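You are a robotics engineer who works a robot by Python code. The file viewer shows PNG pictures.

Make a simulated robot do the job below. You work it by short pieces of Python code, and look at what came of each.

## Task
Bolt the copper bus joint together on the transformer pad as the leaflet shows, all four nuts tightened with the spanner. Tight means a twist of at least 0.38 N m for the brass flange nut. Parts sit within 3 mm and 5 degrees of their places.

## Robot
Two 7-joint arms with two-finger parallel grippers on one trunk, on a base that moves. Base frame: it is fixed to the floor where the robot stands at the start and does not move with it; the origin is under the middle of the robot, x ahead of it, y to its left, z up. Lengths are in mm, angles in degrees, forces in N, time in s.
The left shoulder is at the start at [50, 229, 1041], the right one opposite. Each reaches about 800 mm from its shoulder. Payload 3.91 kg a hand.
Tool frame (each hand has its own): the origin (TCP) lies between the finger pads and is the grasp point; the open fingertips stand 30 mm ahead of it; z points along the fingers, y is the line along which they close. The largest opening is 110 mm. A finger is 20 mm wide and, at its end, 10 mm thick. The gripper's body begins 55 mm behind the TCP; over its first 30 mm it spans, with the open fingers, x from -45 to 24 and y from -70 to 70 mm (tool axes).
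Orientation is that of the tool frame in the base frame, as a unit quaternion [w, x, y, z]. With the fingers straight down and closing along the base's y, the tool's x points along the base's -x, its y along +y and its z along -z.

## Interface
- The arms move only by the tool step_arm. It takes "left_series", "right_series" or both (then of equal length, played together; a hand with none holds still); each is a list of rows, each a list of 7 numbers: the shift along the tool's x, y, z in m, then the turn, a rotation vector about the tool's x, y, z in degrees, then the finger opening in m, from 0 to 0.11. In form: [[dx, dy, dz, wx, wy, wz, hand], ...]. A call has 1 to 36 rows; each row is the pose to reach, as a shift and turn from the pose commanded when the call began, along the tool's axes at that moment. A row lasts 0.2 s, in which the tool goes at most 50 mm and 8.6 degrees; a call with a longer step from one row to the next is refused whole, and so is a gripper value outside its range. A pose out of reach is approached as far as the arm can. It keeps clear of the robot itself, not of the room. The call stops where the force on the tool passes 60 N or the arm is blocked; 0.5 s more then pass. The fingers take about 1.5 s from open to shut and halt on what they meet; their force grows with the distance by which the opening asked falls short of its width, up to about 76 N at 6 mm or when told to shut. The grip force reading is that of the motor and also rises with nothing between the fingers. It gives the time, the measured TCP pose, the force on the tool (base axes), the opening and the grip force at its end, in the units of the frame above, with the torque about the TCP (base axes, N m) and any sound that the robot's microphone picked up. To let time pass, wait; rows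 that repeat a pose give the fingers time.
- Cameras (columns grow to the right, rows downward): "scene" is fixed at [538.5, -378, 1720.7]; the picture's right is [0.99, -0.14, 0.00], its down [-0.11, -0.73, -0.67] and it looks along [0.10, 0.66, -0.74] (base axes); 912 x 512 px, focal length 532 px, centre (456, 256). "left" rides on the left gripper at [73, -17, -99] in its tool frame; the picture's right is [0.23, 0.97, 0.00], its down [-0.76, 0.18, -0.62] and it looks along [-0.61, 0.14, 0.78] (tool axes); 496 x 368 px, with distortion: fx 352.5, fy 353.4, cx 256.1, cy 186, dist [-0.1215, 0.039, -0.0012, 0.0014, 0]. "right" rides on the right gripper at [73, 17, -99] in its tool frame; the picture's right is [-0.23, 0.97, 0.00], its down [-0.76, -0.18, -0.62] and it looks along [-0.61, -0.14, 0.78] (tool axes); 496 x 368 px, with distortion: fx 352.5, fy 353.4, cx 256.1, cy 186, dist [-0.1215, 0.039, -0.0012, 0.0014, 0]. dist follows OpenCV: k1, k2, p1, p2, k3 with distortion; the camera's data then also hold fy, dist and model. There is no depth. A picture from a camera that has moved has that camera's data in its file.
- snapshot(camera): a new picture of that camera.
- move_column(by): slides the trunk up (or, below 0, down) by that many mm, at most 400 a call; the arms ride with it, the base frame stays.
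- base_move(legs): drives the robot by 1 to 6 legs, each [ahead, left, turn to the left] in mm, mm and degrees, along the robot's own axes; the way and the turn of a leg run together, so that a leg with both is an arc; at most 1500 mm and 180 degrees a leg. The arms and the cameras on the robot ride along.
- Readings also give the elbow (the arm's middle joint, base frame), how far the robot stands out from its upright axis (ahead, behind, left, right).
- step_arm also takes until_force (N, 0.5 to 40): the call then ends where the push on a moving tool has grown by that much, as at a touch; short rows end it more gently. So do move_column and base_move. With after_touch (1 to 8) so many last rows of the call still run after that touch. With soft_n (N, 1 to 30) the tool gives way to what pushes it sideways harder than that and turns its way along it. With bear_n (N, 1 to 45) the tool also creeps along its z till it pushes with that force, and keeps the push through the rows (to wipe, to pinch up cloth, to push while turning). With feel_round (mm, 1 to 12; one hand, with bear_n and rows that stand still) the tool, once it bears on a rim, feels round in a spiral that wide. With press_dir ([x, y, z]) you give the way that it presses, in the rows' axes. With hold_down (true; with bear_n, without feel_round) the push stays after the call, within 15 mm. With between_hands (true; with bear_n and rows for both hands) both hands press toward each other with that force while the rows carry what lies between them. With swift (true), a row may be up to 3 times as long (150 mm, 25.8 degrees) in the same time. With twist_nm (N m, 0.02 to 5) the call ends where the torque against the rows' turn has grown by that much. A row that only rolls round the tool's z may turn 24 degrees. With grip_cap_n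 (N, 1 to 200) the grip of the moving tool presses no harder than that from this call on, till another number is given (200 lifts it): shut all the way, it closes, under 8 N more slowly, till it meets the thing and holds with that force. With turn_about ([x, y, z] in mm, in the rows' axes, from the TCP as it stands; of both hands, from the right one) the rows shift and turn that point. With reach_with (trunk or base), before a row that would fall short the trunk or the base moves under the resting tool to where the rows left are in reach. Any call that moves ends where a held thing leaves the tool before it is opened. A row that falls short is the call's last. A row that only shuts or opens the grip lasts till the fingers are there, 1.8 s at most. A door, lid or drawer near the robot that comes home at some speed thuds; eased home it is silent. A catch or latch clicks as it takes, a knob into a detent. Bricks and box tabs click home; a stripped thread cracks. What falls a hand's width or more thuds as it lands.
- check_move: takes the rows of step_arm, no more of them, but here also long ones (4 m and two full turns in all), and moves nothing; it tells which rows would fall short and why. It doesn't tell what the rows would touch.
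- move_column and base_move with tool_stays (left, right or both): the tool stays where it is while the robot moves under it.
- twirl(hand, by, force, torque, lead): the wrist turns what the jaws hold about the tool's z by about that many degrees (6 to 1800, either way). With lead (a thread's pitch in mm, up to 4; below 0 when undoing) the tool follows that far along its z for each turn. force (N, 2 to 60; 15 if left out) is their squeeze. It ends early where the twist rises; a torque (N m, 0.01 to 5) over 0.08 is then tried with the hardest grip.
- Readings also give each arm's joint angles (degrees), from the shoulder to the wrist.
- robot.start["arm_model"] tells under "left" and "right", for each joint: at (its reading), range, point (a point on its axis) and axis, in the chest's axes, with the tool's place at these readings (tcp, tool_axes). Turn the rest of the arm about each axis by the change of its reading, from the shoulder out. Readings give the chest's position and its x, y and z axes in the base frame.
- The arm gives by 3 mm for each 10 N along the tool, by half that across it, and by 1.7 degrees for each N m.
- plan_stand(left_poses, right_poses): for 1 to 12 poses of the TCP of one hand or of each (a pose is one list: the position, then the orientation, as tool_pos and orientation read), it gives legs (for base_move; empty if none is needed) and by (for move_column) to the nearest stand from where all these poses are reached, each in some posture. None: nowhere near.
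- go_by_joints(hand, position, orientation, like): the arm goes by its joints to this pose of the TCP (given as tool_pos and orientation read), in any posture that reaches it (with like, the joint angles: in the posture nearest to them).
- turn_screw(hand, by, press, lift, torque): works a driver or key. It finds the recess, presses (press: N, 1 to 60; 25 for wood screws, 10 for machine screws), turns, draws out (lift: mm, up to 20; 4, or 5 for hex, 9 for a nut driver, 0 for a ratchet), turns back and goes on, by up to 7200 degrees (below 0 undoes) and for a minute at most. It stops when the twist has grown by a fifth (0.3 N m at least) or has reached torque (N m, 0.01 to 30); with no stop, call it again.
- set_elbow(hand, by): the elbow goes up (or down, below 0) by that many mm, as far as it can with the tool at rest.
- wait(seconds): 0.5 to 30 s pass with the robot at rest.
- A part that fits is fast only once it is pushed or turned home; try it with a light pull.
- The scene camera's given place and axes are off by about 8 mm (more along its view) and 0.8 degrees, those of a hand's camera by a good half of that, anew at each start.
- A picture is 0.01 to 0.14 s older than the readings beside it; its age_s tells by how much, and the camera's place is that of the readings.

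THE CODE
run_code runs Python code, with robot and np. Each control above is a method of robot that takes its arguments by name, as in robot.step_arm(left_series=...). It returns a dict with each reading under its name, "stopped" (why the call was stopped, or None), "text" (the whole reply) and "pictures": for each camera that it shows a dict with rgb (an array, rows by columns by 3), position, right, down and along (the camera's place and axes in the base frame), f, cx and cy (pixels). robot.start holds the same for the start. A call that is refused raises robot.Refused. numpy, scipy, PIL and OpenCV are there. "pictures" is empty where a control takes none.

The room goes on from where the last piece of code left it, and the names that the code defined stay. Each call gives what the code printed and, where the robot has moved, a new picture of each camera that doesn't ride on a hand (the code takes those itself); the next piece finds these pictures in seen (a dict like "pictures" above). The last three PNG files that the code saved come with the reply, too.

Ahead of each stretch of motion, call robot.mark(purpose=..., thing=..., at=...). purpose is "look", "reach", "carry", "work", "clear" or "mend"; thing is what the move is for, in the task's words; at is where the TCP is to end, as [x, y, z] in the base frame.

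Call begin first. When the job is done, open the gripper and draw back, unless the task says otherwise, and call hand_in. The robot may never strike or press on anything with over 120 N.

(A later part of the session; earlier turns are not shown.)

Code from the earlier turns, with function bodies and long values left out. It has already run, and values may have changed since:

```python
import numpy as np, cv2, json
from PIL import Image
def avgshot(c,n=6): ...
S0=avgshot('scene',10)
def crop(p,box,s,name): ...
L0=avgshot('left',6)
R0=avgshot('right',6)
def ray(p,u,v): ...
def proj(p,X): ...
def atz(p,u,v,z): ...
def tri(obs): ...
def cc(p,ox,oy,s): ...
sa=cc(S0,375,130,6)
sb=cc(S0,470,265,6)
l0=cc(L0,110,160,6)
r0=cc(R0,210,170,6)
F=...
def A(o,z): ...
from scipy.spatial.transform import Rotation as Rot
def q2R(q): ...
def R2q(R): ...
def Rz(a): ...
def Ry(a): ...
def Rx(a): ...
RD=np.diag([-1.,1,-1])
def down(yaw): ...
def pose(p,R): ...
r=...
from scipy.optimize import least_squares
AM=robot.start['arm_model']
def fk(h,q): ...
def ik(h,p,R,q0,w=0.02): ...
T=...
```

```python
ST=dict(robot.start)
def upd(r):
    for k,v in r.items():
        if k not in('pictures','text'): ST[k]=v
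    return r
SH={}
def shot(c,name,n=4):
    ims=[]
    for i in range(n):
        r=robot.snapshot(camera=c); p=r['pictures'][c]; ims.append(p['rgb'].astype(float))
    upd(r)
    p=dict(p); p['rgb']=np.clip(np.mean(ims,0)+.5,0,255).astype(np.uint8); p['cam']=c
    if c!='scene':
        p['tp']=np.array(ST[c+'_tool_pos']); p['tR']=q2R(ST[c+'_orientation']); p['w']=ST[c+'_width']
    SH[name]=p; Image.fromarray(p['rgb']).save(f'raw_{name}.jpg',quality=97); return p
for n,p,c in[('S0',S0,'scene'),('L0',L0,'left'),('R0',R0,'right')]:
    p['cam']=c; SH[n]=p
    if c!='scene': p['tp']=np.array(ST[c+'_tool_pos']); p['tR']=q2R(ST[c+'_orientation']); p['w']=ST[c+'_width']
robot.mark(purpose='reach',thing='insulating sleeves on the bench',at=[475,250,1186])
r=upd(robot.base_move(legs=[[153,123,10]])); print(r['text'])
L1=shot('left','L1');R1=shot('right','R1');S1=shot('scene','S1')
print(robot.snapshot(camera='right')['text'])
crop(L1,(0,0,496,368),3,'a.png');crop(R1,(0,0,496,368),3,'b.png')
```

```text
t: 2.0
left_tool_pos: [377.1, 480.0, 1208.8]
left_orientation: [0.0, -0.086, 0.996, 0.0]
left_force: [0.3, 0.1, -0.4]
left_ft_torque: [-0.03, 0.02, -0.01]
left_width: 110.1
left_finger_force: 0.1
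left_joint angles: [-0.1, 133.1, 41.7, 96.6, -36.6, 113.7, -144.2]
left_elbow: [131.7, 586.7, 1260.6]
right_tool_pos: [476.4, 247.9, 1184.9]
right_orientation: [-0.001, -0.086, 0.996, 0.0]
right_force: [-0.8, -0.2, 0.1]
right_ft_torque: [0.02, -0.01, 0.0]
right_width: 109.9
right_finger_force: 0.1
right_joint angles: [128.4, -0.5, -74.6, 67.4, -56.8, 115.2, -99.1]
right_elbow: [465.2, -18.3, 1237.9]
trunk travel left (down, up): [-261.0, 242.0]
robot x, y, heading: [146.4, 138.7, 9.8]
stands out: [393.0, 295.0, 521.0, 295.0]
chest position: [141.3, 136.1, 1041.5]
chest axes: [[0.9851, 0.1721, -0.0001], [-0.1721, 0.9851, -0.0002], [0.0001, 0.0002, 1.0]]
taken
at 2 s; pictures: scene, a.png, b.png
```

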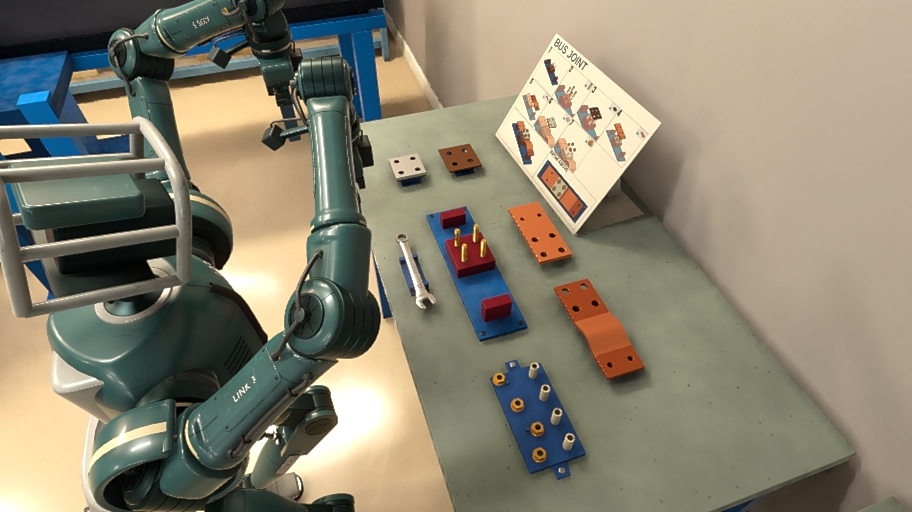

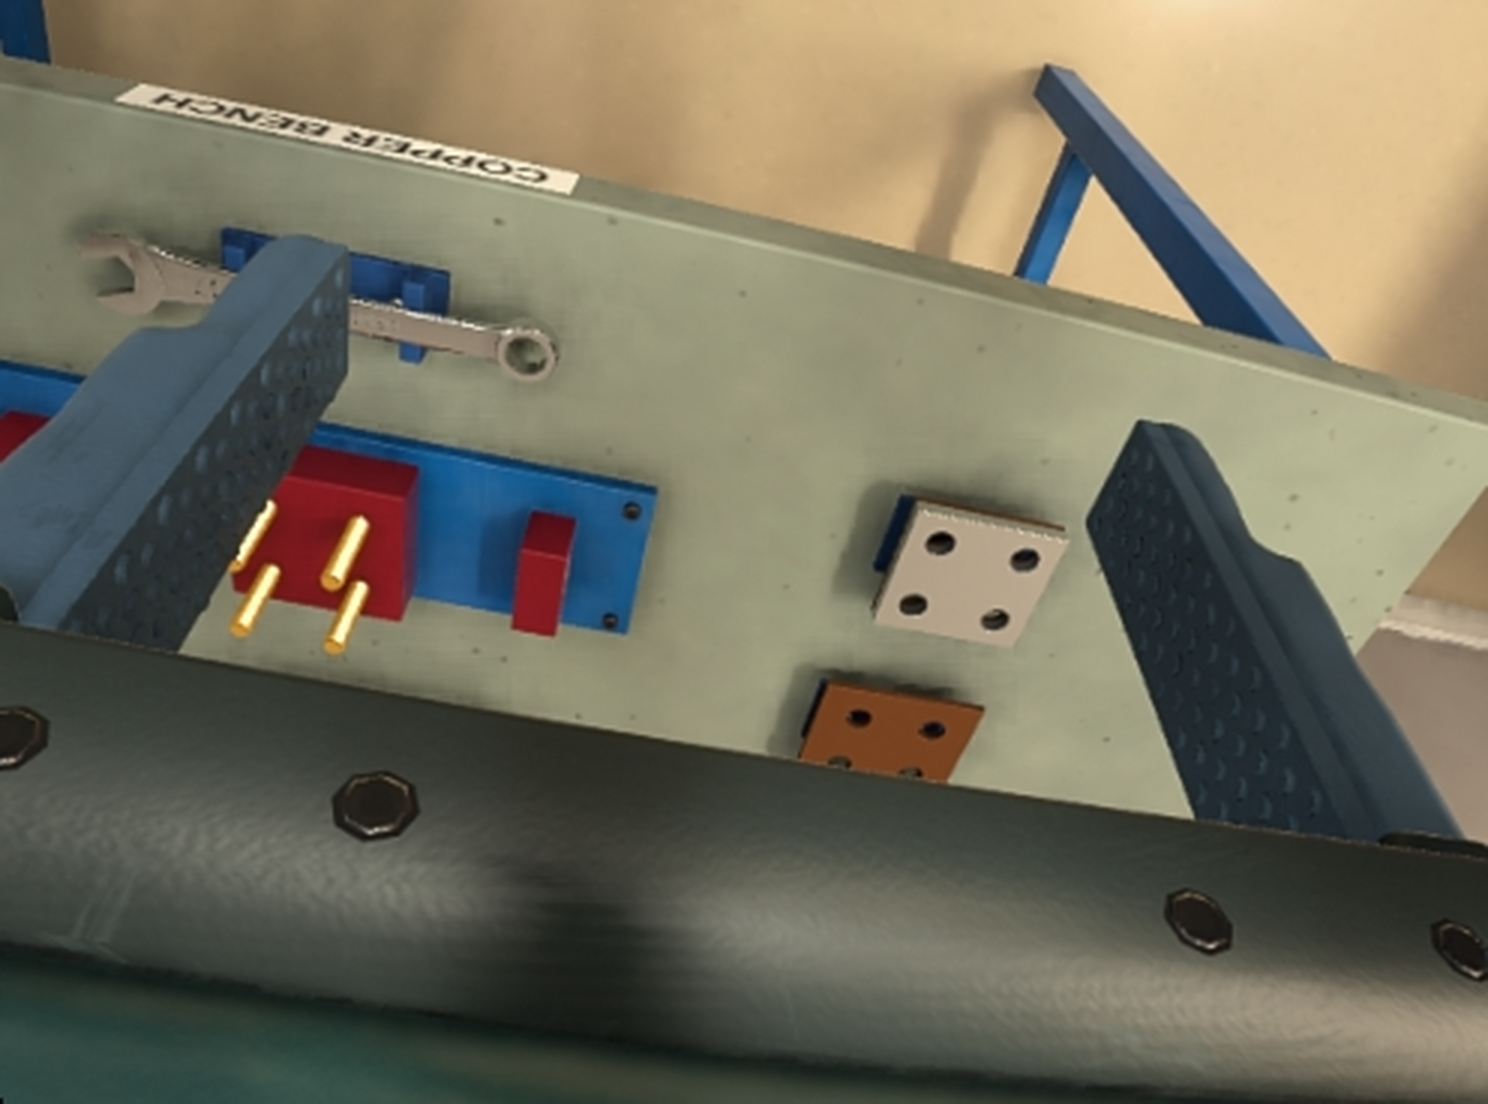

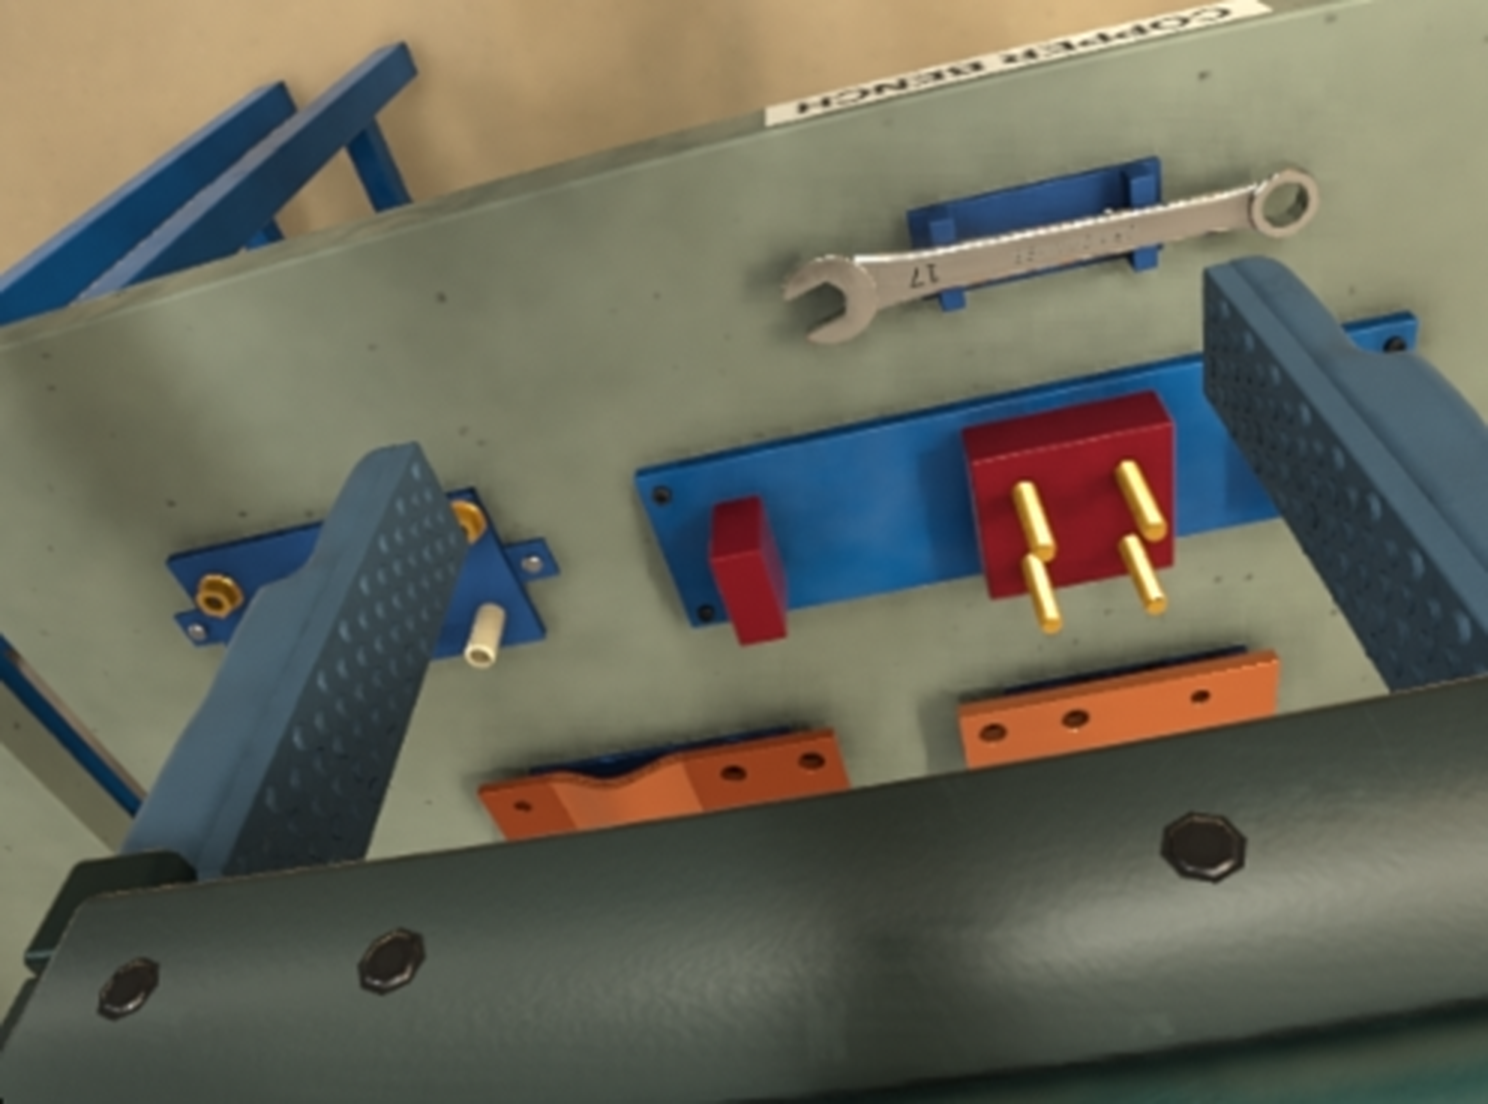

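```python
for n in ['L0','L1','R0','R1']:
    p=SH[n]; print(n,p['tR'].T@(p['position']-p['tp']), np.round(p['tR'].T@np.c_[p['right'],p['down'],p['along']],4).T.tolist())
print(ST['right_orientation'],ST['right_tool_pos'],ST['right_joint angles'])
l1=cc(L1,0,0,3); r1=cc(R1,0,0,3)
print(tri([l1(631,511),r1(1394,346),l0(1306,427)]))
print(tri([r1(661,495),l0(149,372),r0(1043,224)]))
for o in [[l1(333,581),r1(1156,530),sa(492,598)],[l1(334,645),r1(1156,603),sa(606,572)],[r1(1045,549),sa(537,690)],[l1(240,628),r1(1051,623),sa(653,663)]]: print(tri(o))
```

```text
L0 [ 74.9 -18.  -98.3] [[0.2268, 0.974, -0.0004], [-0.7612, 0.177, -0.6239], [-0.6075, 0.1418, 0.7816]]
L1 [ 75.12 -18.7  -97.7 ] [[0.2282, 0.9736, -0.0006], [-0.7609, 0.178, -0.6239], [-0.6074, 0.1427, 0.7814]]
R0 [ 73.2   16.5  -97.77] [[-0.2276, 0.9737, 0.0014], [-0.7615, -0.1772, -0.6235], [-0.6069, -0.143, 0.7818]]
R1 [ 72.32  17.74 -97.75] [[-0.2266, 0.974, 0.0004], [-0.761, -0.1768, -0.6241], [-0.608, -0.1418, 0.7813]]
[-0.001, -0.086, 0.996, 0.0] [476.4, 247.9, 1184.9] [128.4, -0.5, -74.6, 67.4, -56.8, 115.2, -99.1]
(array([616.28, 505.64, 882.07]), [0.6, 4.6, 5.1])
(array([677.97, 179.87, 876.67]), [7.8, 9.0, 2.1])
(array([652.99, 386.19, 953.57]), [0.7, 5.2, 4.7])
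(array([692.66, 392.77, 953.31]), [1.2, 4.9, 4.0])
(array([662.91, 345.13, 949.35]), [4.9, 4.9])
(array([701.37, 349.24, 952.34]), [1.7, 5.7, 4.5])
at 2 s; pictures: none, as the robot has not moved
```

```python
robot.mark(purpose='reach',thing='insulating sleeves on the bench',at=[604,364,1185])
r=upd(robot.base_move(legs=[[146,92,0]])); print(r['stopped'])
r=upd(robot.move_column(by=100,tool_stays='both')); print(r['text'])
L2=shot('left','L2');R2=shot('right','R2');S2=shot('scene','S2')
crop(L2,(0,0,496,368),3,'a.png');crop(R2,(0,0,496,368),3,'b.png')
```

```text
None
t: 5.8
left_tool_pos: [505.8, 594.3, 1207.9]
left_orientation: [0.001, -0.084, 0.996, 0.0]
left_force: [0.0, 0.4, -0.2]
left_ft_torque: [-0.01, 0.05, -0.03]
left_width: 110.1
left_finger_force: 0.1
left_joint angles: [0.1, 122.9, 36.5, 115.6, -43.6, 102.5, -137.9]
left_elbow: [254.9, 738.4, 1318.9]
right_tool_pos: [604.1, 363.4, 1184.6]
right_orientation: [0.0, -0.084, 0.996, 0.0]
right_force: [-0.1, -0.3, 0.2]
right_ft_torque: [0.02, 0.01, 0.0]
right_width: 109.9
right_finger_force: 0.1
right_joint angles: [119.0, 4.6, -79.1, 86.0, -61.2, 103.7, -92.2]
right_elbow: [626.1, 74.5, 1294.9]
trunk travel left (down, up): [-361.0, 142.0]
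robot x, y, heading: [271.5, 250.1, 10.1]
stands out: [398.0, 295.0, 557.0, 295.0]
chest position: [268.8, 251.4, 1139.9]
chest axes: [[0.9858, 0.1682, 0.0], [-0.1682, 0.9858, 0.0], [0.0, 0.0, 1.0]]
at 6 s; pictures: scene, a.png, b.png
```

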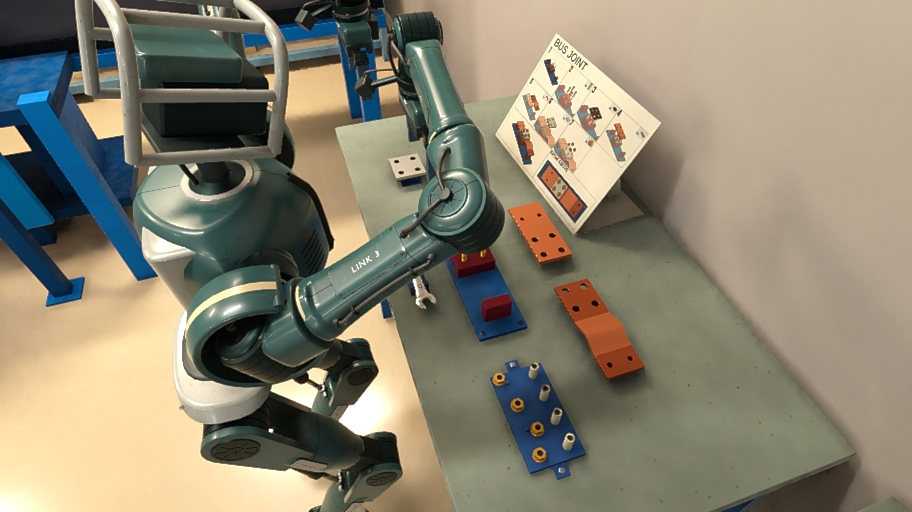

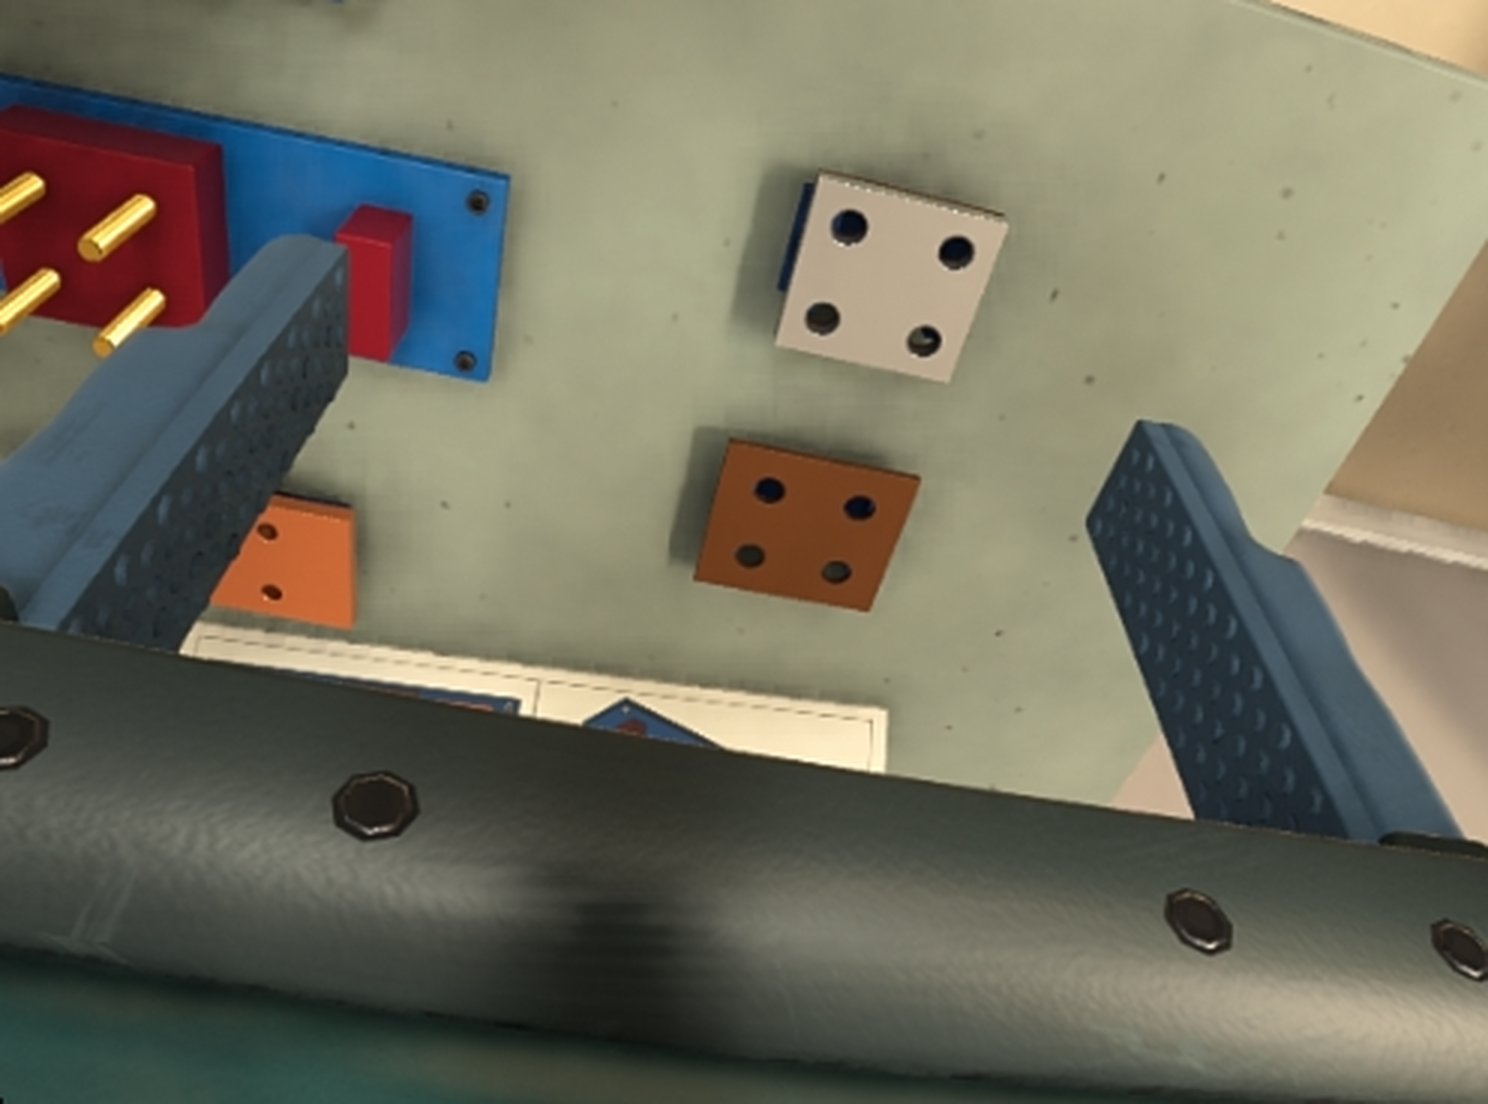

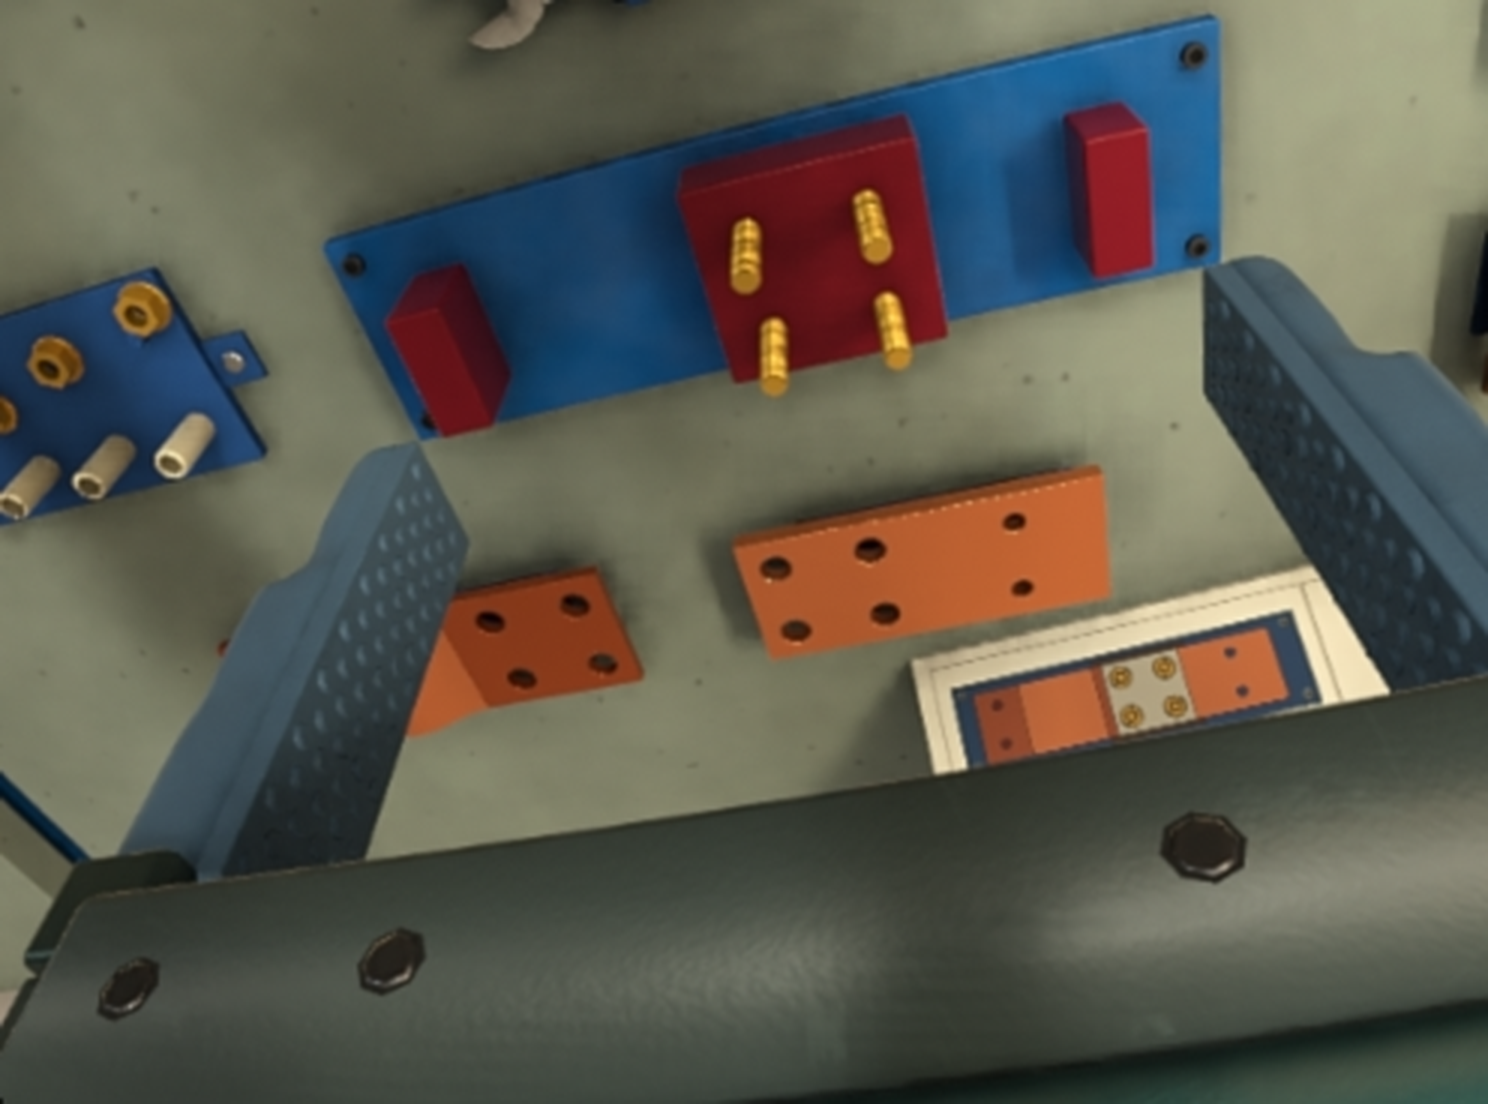

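```python
for n,p in SH.items(): p['name']=n
l2=cc(L2,0,0,3); r2=cc(R2,0,0,3)
def add(k,*o): F.setdefault(k,[]).extend(o)
add('scrNL',l1(631,511),r1(1394,346),l2(477,202),r2(1193,55))
add('scrFL',l1(610,621),l2(464,361),r2(1197,246))
add('scrNR',r1(661,495),r2(353,265)); add('scrFR',r1(706,612))
add('blkNR',r1(973,461),r2(679,192)); add('blkNL',r1(1172,421),r2(914,139),l2(192,166))
add('ring',l1(527,354),r1(1285,203))
add('stNL',l1(333,582),r1(1156,531),sa(492,598),l2(91,249),r2(877,249))
add('stFL',l1(334,646),r1(1156,604),sa(606,572),l2(104,347),r2(898,357))
add('stNR',r1(1045,550),sa(537,690),r2(745,280))
add('stFR',l1(240,629),r1(1051,624),sa(653,663),r2(774,384))
add('nut1',r2(136,314));add('nut2',r2(47,368));add('nut4',r1(213,602))
add('tb1',r1(532,564),r2(232,361));add('tb2',r1(197,632))
add('sl1',sb(387,604),r1(480,656),r2(171,463));add('sl2',sb(453,739),r2(88,486));add('sl3',sb(525,882),r2(12,507))
add('steNL',sa(130,187),l1(1025,559),l2(956,252));add('steFL',sa(226,169),l1(994,619),l2(924,341))
add('steNR',sa(157,254),l1(940,543),l2(849,226));add('steFR',sa(255,234),l1(913,604),l2(822,318))
add('brNL',sa(443,139),l1(931,730),l2(860,507));add('brFL',sa(538,122),l2(836,571))
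add('brNR',sa(479,202),l1(859,718),l2(769,490));add('brFR',sa(574,184),l2(749,555))
add('brcNL',sa(379,118),l1(984,709),l2(920,478));add('brcFL',sa(567,81),l2(869,611));add('brcNR',sa(446,250),l1(828,683),l2(729,440));add('brcFR',sa(643,209),l2(695,580))
add('barNL',sa(959,657),r1(1075,718),r2(870,549));add('barFL',sa(1063,632),r2(885,613))
add('barNR',sa(1011,745),r1(992,733),r2(776,568));add('barFR',sa(1119,719),r2(796,630))
add('barsN',sa(882,533),r1(1200,696),r2(1014,522),l2(267,531));add('barsF',sa(985,510),r2(1022,587),l2(271,593))
add('lkNL',sb(572,156),r1(811,761),r2(575,605));add('lkFL',sb(685,126),r2(603,663))
add('lkNR',sb(636,262),r1(733,773),r2(489,621));add('lkFR',sb(751,230),r2(521,678))
add('lksN',sb(839,599),r1(522,806))
FING={'right':[((1,-1),r2(413,443)),((-1,-1),r2(468,543)),((1,1),r2(1203,268)),((-1,1),r2(1204,395))],
      'left':[((1,-1),l2(349,248)),((-1,-1),l2(349,372)),((1,1),l2(1139,421)),((-1,1),l2(1086,523))]}
def orth(M):
    U,_,Vt=np.linalg.svd(M); return U@Vt
NOM={'left':(np.array([73,-17,-99.]),orth(np.array([[0.2273,0.9738,0],[-0.761,0.1776,-0.6239],[-0.6075,0.1418,0.7815]]).T)),
     'right':(np.array([73,17,-99.]),orth(np.array([[-0.2273,0.9738,0],[-0.761,-0.1776,-0.6239],[-0.6075,-0.1418,0.7815]]).T)),
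     'scene':(np.array(S0['position']),orth(np.c_[S0['right'],S0['down'],S0['along']]))}
CAL={c:np.zeros(6) for c in NOM}; VP={}
def rv(w): return cv2.Rodrigues(np.radians(np.array(w,float)))[0]
def campose(p,cal=None,vp=None,tool=False):
    c=p['cam']; cal=CAL[c] if cal is None else cal
    t=NOM[c][0]+cal[:3]; R=NOM[c][1]@rv(cal[3:])
    if c!='scene' and not tool:
        if vp is None: vp=VP.get(p.get('name'),np.zeros(6))
        tR=rv(vp[3:])@p['tR']; t=p['tp']+vp[:3]+tR@t; R=tR@R
    q=dict(p); q['position']=t; q['right'],q['down'],q['along']=R.T; return q
X={}
def BA(verbose=True,fsig=1.0):
    keys=[k for k in F if len(F[k])>1]; views=sorted({o[0]['name'] for k in keys for o in F[k] if o[0]['cam']!='scene'})
    cams=['left','right','scene']
    x0=np.r_[np.concatenate([CAL[c] for c in cams]),[10,55,30],np.zeros(6*len(views)),np.concatenate([X.get(k,tri(F[k])[0]) for k in keys])]
    byv={}
    for i,k in enumerate(keys):
        for p,u,v in F[k]: byv.setdefault(p['name'],[]).append((i,u,v))
    byv={n:np.array(a) for n,a in byv.items()}
    def f(x,rep=False):
        cal={c:x[6*i:6*i+6] for i,c in enumerate(cams)}; fd=x[18:21]; vp=x[21:21+6*len(views)].reshape(-1,6); P=x[21+6*len(views):].reshape(-1,3)
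        res=[cal['left']/[3,3,3,.35,.35,.35],cal['right']/[3,3,3,.35,.35,.35],cal['scene']/[7,7,7,.6,.6,.6],(fd-[10,55,30])/[1,.7,.7],(vp/[.45,.45,.45,.07,.07,.07]).ravel()]
        for n,a in byv.items():
            p=SH[n]; q=campose(p,cal[p['cam']],vp[views.index(n)] if n in views else None)
            e=np.atleast_2d(proj(q,P[a[:,0].astype(int)]))-a[:,1:]; res.append(e.ravel()/p.get('sig',0.3))
            if rep: print(n,'rms',np.sqrt((e**2).mean()).round(2),[(keys[int(i)],ee.round(1)) for i,ee in zip(a[:,0],e) if np.abs(ee).max()>2.3*p.get('sig',0.3)], vp[views.index(n)] if n in views else '')
        for h in FING:
            for (sx,sy),(p,u,v) in FING[h]:
                e=proj(campose(p,cal[h],tool=True),np.array([sx*fd[0],sy*(fd[1]-55+p['w']/2),fd[2]]))-[u,v]; res.append(e/fsig)
                if rep: print(h[0],e.round(1),end=' ')
        return np.concatenate(res)
    s=least_squares(f,x0,loss='soft_l1',f_scale=2); x=s.x
    for i,c in enumerate(cams): CAL[c]=x[6*i:6*i+6]
    for i,n in enumerate(views): VP[n]=x[21+6*i:27+6*i]
    for i,k in enumerate(keys): X[k]=x[21+6*len(views)+3*i:][:3]
    sd=np.sqrt(np.diag(np.linalg.inv(s.jac.T@s.jac)))
    f(x,True); print(); print(CAL,x[18:21]); print('sd',sd[:21])
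    if verbose:
        for i,k in enumerate(keys): print(k,X[k],sd[21+6*len(views)+3*i:][:3])
BA()
```

```text
S0 rms 0.16 [('scrFL', array([-0.9,  0.4]))] 
L0 rms 0.12 [] [ 0.22 -0.    0.2   0.   -0.07 -0.02]
R0 rms 0.13 [] [-0.02 -0.16 -0.25 -0.04  0.04  0.  ]
R1 rms 0.12 [] [ 0.04  0.27  0.35  0.08 -0.04  0.01]
R2 rms 0.17 [('blkNL', array([-0.4, -0.8]))] [-0.22 -0.09 -0.01 -0.02 -0.   -0.03]
L1 rms 0.11 [] [-0.07 -0.08  0.08 -0.01  0.    0.  ]
L2 rms 0.13 [] [ 0.04  0.1  -0.41  0.01  0.06  0.01]
r [ 0.5 -0.1] r [-0.2  0.2] r [-0.1  0.5] r [-0.5 -0.5] l [-0.1 -0.1] l [-0.3  0.7] l [ 0.4 -0.6] l [ 0.2 -0.2] 
{'left': array([-0.61,  1.97,  0.49, -0.19,  0.47, -0.27]), 'right': array([ 3.  , -3.92,  1.96, -0.32, -0.17,  0.65]), 'scene': array([ 5.63, -6.39,  3.96,  0.12,  0.56,  0.09])} [ 9.46 55.16 29.91]
sd [0.79 0.52 1.35 0.14 0.14 0.11 0.87 0.53 1.35 0.19 0.14 0.1  2.98 2.27
 3.46 0.16 0.18 0.16 0.19 0.53 0.68]
scrNR [688.73 178.45 868.43] [1.5  1.   1.85]
scrFR [765.11 192.1  868.3 ] [1.67 1.11 2.02]
scrNL [630.18 516.68 868.45] [1.41 0.85 1.88]
scrFL [706.81 530.04 869.04] [1.58 0.92 2.  ]
blkNR [661.18 321.7  896.09] [1.38 0.82 1.81]
blkNL [647.02 408.29 895.11] [1.34 0.82 1.78]
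ring [555.23 442.78 883.67] [1.31 0.79 1.86]
nut1 [698.37  77.19 874.8 ] [1.56 1.13 1.92]
nut2 [719.12  23.23 875.23] [1.63 1.21 2.  ]
nut3 [742.59 -24.08 875.12] [1.75 1.29 2.23]
nut4 [735.06 -67.28 874.71] [1.72 1.34 2.18]
tb1 [729.96 105.62 863.69] [1.61 1.13 1.96]
tb2 [764.94 -95.08 863.37] [1.8  1.44 2.29]
postR [694.63 203.27 912.35] [1.55 1.15 1.95]
postL [650.77 469.21 900.08] [1.51 1.07 1.98]
stNL [669.98 391.29 941.1 ] [1.26 0.75 1.71]
stFL [711.23 398.05 941.2 ] [1.32 0.78 1.75]
stNR [677.81 345.7  940.81] [1.32 0.75 1.81]
stFR [719.32 352.65 940.93] [1.36 0.79 1.79]
sl1 [760.43  77.89 897.86] [1.6  1.15 1.99]
sl2 [768.33  32.05 898.46] [1.65 1.26 2.06]
sl3 [776.73 -13.13 898.16] [1.7  1.34 2.13]
steNL [564.55 708.1  888.5 ] [1.44 1.12 2.44]
steFL [606.26 715.14 888.41] [1.54 1.17 2.43]
steNR [572.29 662.36 888.88] [1.41 0.96 2.29]
steFR [613.9  669.56 888.7 ] [1.5  1.01 2.29]
brNL [701.76 731.13 882.27] [1.77 1.33 2.45]
brFL [744.43 738.95 880.62] [1.87 1.38 2.49]
brNR [710.39 686.41 881.51] [1.72 1.14 2.31]
brFR [752.31 693.13 880.88] [1.81 1.23 2.36]
brcNL [675.77 751.72 880.34] [1.76 1.37 2.53]
brcFL [762.38 767.22 880.61] [1.96 1.52 2.58]
brcNR [692.08 657.72 880.45] [1.65 1.05 2.25]
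brcFR [779.03 673.51 880.35] [1.84 1.21 2.33]
barNL [842.59 390.34 886.48] [1.73 1.07 2.09]
barFL [883.9  397.42 886.56] [1.82 1.16 2.19]
barNR [850.06 344.65 887.25] [1.73 1.07 2.08]
barFR [892.06 352.2  886.41] [1.82 1.15 2.18]
barsN [830.57 458.26 887.04] [1.69 1.02 2.01]
barsF [872.17 465.19 886.94] [1.78 1.08 2.09]
lkNL [868.19 242.45 884.99] [1.76 1.13 2.11]
lkFL [909.83 249.58 884.59] [1.84 1.21 2.21]
lkNR [875.79 196.48 884.98] [1.78 1.17 2.15]
lkFR [917.49 203.62 884.96] [1.86 1.24 2.24]
lksN [898.65  66.51 884.67] [1.9  1.34 2.36]
at 6 s; pictures: none, as the robot has not moved
```

```python
YAW=9.7
U=Rz(YAW)[:,0]; V=Rz(YAW)[:,1]; Z=np.array([0,0,1.])
WCMD={'left':110.,'right':110.}
def cur(h): return np.array(ST[h+'_tool_pos'],float), q2R(ST[h+'_orientation'])
def mkpath(h,wps,vmax=45,wmax=8.0,blend=30,hold=0,about=None,nmin=2):
    # wps: (pos, R or None, width or None); corners rounded; eased speed
    p0,R0_=cur(h); P=[p0];Rs=[R0_];Ws=[WCMD[h]]
    for p,R,w in wps:
        P.append(np.array(p,float));Rs.append(Rs[-1] if R is None else R);Ws.append(Ws[-1] if w is None else w)
    P=np.array(P); n=len(P)
    rvs=[np.zeros(3)]+[Rot.from_matrix(R0_.T@R).as_rotvec(degrees=True) for R in Rs[1:]]
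    Q=np.c_[(P-p0)@R0_,np.array(rvs),Ws]
    pts=[Q[0]]
    for i in range(1,n-1):
        la=np.linalg.norm(P[i]-P[i-1])+1e-6; lb=np.linalg.norm(P[i+1]-P[i])+1e-6
        a=Q[i]+(Q[i-1]-Q[i])*min(.5,blend/la); b=Q[i]+(Q[i+1]-Q[i])*min(.5,blend/lb)
        for t in np.linspace(0,1,12): pts.append((1-t)**2*a+2*t*(1-t)*Q[i]+t*t*b)
    pts.append(Q[-1]); pts=np.array(pts); d=np.diff(pts,axis=0)
    c=np.maximum.reduce([np.linalg.norm(d[:,:3],axis=1)/vmax,np.linalg.norm(d[:,3:6],axis=1)/wmax,np.abs(d[:,6])/15])+1e-9
    s=np.r_[0,np.cumsum(c)]; N=max(nmin,int(np.ceil(s[-1])))
    while True:
        k=np.arange(N); w=np.minimum(1,np.minimum(k+.7,N-1-k+.5)/2.2)
        if w.max()/w.sum()*s[-1]<=1: break
        N+=1
    ss=np.cumsum(w)/w.sum()*s[-1]
    rows=np.array([np.interp(ss,s,pts[:,j]) for j in range(7)]).T
    rows[:,:3]/=1000; rows[:,6]=np.clip(rows[:,6]/1000,0,.11)
    rows=rows.tolist(); rows+= [rows[-1]]*hold
    return rows
def brief(h,r):
    R=q2R(ST[h+'_orientation']); e=Rot.from_matrix(R@RD.T).as_euler('zyx',degrees=True)
    extra={k:v for k,v in r.items() if k not in robot.start}
    print(h,'t',r.get('t'),'pos',r[h+'_tool_pos'],'ypr',e,'F',r[h+'_force'],'T',r[h+'_ft_torque'],'w',r[h+'_width'],'g',r[h+'_finger_force'],'q',r[h+'_joint angles'],'| stop:',r['stopped'],extra)
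def go(h,wps,vmax=45,wmax=8.0,blend=30,hold=0,nmin=2,check=False,**kw):
    rows=mkpath(h,wps,vmax,wmax,blend,hold,nmin=nmin)
    if check:
        print(len(rows),robot.check_move(**{h+'_series':rows})['text']); return
    r=upd(robot.step_arm(**{h+'_series':rows},**kw)); WCMD[h]=rows[-1][6]*1000; brief(h,r); return r
def grip(h,w,n=1,**kw):
    r=upd(robot.step_arm(**{h+'_series':[[0,0,0,0,0,0,w/1000]]*n},**kw)); WCMD[h]=w; brief(h,r); return r
_shot=shot
def shot(c,name,n=4,save=None,s=3):
    p=_shot(c,name,n); p['name']=name
    if save: crop(p,(0,0,p['rgb'].shape[1],p['rgb'].shape[0] if c=='scene' else 300),s,save)
    return p
def mark(pu,th,at): robot.mark(purpose=pu,thing=th,at=[float(x) for x in at])
t=X['sl1']+[0,0,55]
go('right',[(t+[0,0,60],down(YAW),36),(t,None,None)],check=True)
mark('reach','first insulating sleeve',t)
go('right',[(t+[0,0,60],down(YAW),36),(t,None,None)])
R3=shot('right','R3',save='a.png')
```

```text
12 every row is in reach
right t 8.6 pos [761.2, 78.3, 955.5] ypr [ 9.76  0.   -0.  ] F [0.1, 0.2, -0.2] T [0.06, 0.0, 0.01] w 36.6 g 0.1 q [97.1, 54.3, -98.5, 104.4, -86.7, 86.3, -130.4] | stop: None {"right joints allow a turn about the tool's z of": [300.0, -40.0]}
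at 9 s; pictures: scene, a.png
```

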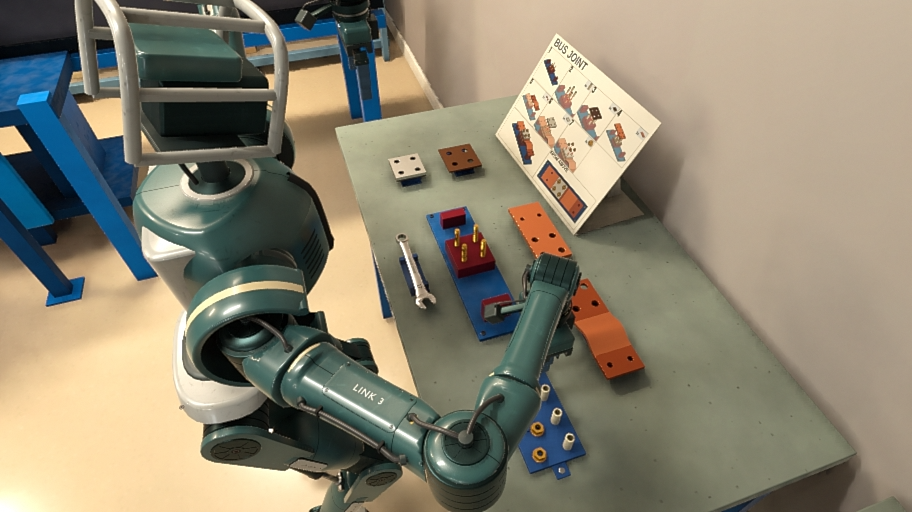

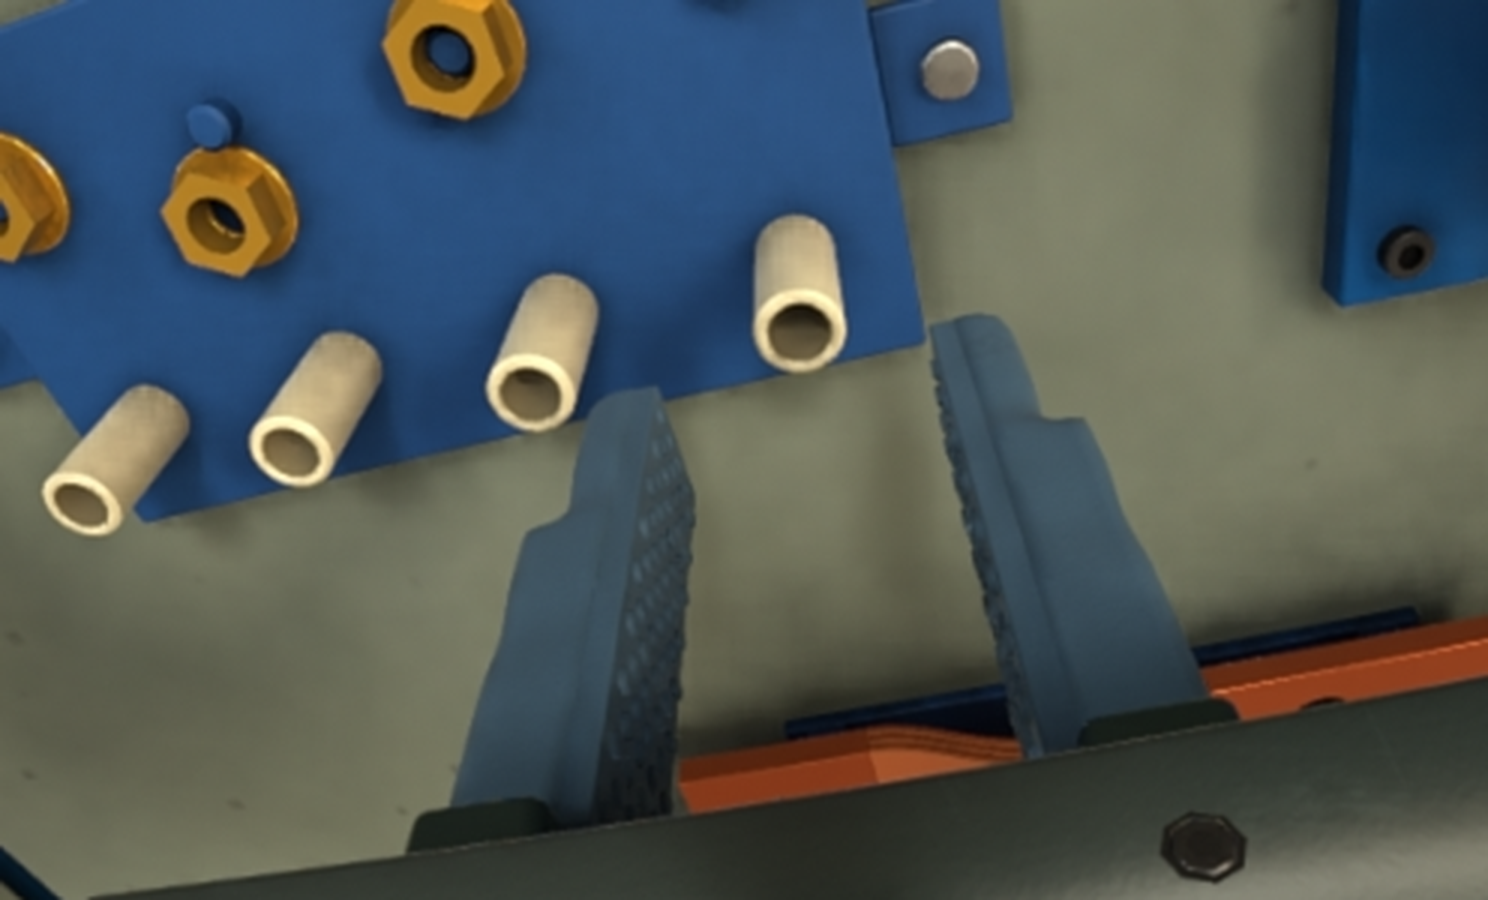

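```python
r3=cc(R3,0,0,3); R3['sig']=0.4
add('sl1',r3(800,330));add('sl2',r3(532,392));add('sl3',r3(292,451));add('sl4',r3(83,503),sb(601,1035))
add('nut2',r3(443,56));add('nut3',r3(215,223));add('tb1',r3(949,71));add('scrFR',r3(1409,254))
FING['right']+=[((1,-1),r3(657,387)),((-1,-1),r3(695,493)),((1,1),r3(930,326))]
BA(False)
for k in ['sl1','sl2','sl3','sl4','stNL','stFL','stNR','stFR','nut2','nut3']: print(k,X[k])
def circ(c,r,R=np.eye(3),n=40):
    a=np.linspace(0,2*np.pi,n+1); return np.array(c)+(np.c_[np.cos(a),np.sin(a),0*a]*r)@R.T
def overlay(p,polys,box,s,name,tool=False):
    im=Image.fromarray(p['rgb']).crop(box); im=np.array(im.resize((im.width*s,im.height*s),Image.BICUBIC)); q=campose(p,tool=tool)
    for i,pl in enumerate(polys):
        uv=(np.atleast_2d(proj(q,pl))+.5-box[:2])*s-.5
        cv2.polylines(im,[np.int32(uv*16)],False,[(255,0,0),(0,255,0),(0,255,255),(255,0,255)][i%4],1,cv2.LINE_AA,4)
    Image.fromarray(im).save(name)
overlay(R3,[c for k in ['sl1','sl2','sl3','sl4'] for c in (circ(X[k],7.2),circ(X[k],5.3),circ(X[k]-[0,0,33],7.2))],(0,50,300,190),5,'a.png')
```

```text
S0 rms 0.16 [('scrFL', array([-0.9,  0.5]))] 
L0 rms 0.13 [] [ 0.28  0.01  0.15  0.   -0.07 -0.01]
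R0 rms 0.15 [] [ 0.02 -0.16 -0.25 -0.02  0.02 -0.01]
R1 rms 0.14 [] [ 0.17  0.3   0.33  0.09 -0.05 -0.  ]
R2 rms 0.19 [('blkNL', array([-0.3, -0.8]))] [-0.23 -0.    0.14  0.01 -0.01 -0.06]
R3 rms 0.18 [] [-0.17 -0.15 -0.13 -0.06  0.02  0.06]
L1 rms 0.1 [] [-0.04 -0.08  0.04 -0.01  0.    0.  ]
L2 rms 0.12 [] [-0.05  0.11 -0.29  0.01  0.05  0.02]
r [ 0.7 -0.5] r [-0.1 -0.3] r [0.4 0.6] r [-0.2 -0.6] r [-0.1 -0.3] r [-0.   0.7] r [-0.9  0.4] l [-0.1 -0.1] l [-0.4  0.5] l [ 0.4 -0.4] l [ 0.2 -0.2] 
{'left': array([ 0.07,  1.86,  0.01, -0.32,  0.47, -0.34]), 'right': array([ 3.78, -4.1 ,  1.46, -0.49, -0.09,  0.58]), 'scene': array([ 4.55, -6.02,  3.72,  0.18,  0.63, -0.08])} [ 9.48 55.48 29.96]
sd [0.58 0.41 1.05 0.11 0.09 0.08 0.62 0.3  1.09 0.09 0.08 0.09 2.53 1.88
 3.06 0.15 0.14 0.1  0.16 0.33 0.67]
sl1 [761.05  78.23 899.34]
sl2 [768.79  33.02 899.94]
sl3 [777.19 -12.34 899.6 ]
sl4 [785.07 -57.67 899.46]
stNL [670.07 391.48 942.57]
stFL [711.25 398.29 942.81]
stNR [677.93 345.93 942.33]
stFR [719.37 352.93 942.6 ]
nut2 [719.83  23.97 876.79]
nut3 [743.04 -23.47 877.11]
at 9 s; pictures: a.png
```

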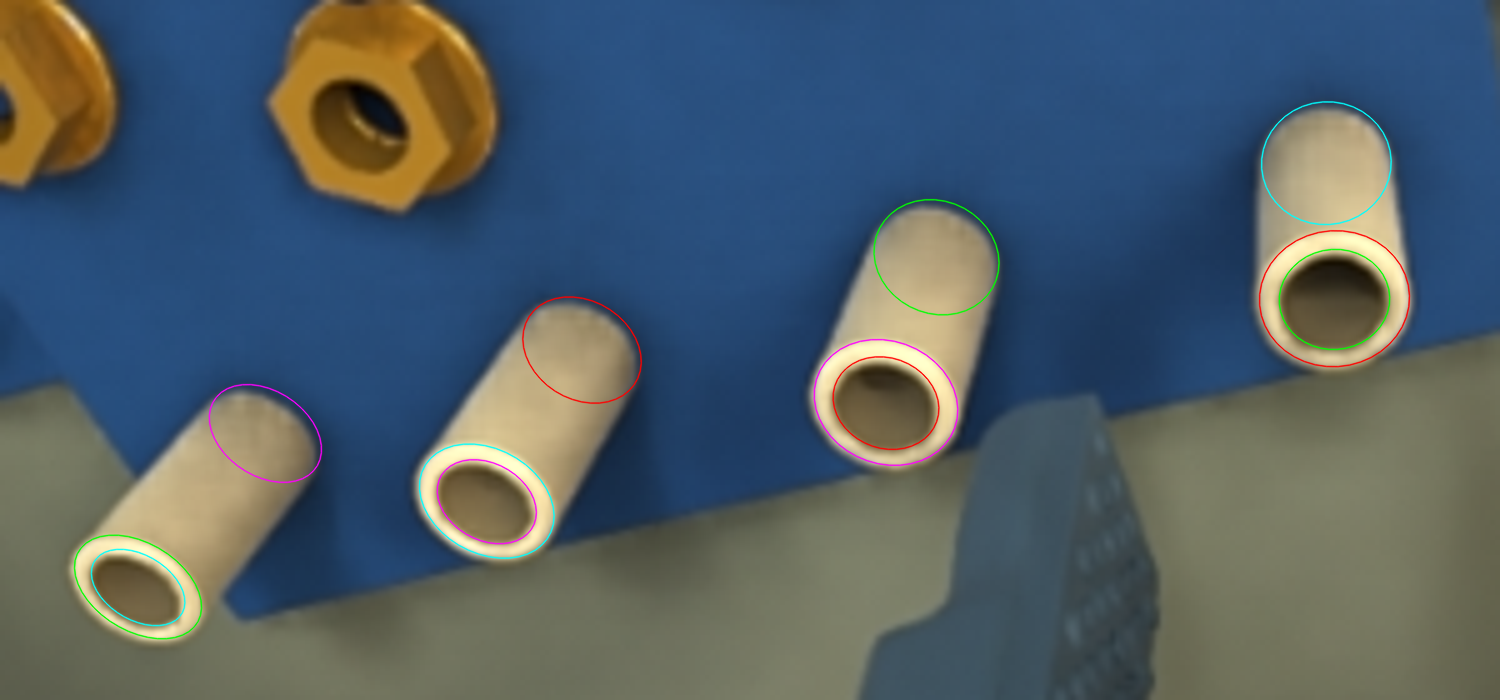

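```python
t=np.r_[X['sl1'][:2],910.5]
mark('reach','first insulating sleeve',t)
go('right',[(t,down(YAW),26)],vmax=20)
grip('right',0,grip_cap_n=30)
R4=shot('right','R4',save='a.png')
```

```text
right t 9.8 pos [760.0, 78.4, 908.9] ypr [ 9.76  0.   -0.  ] F [-0.7, -0.4, 0.3] T [-0.01, 0.0, 0.0] w 27.1 g 0.1 q [92.0, 53.8, -100.4, 103.9, -90.9, 81.2, -130.1] | stop: None {"right joints allow a turn about the tool's z of": [300.0, -40.0]}
right t 10.9 pos [761.4, 77.6, 910.3] ypr [ 9.76  0.   -0.  ] F [-0.4, -0.3, 0.2] T [0.01, -0.03, 0.01] w 13.7 g 28.8 q [92.1, 53.8, -100.3, 103.9, -90.8, 81.4, -130.1] | stop: None {'left_mean force': [0.15, 0.21, 0.17], 'right_mean force': [-0.1, -0.14, 0.04], "right joints allow a turn about the tool's z of": [300.0, -40.0]}
at 11 s; pictures: scene, a.png
```

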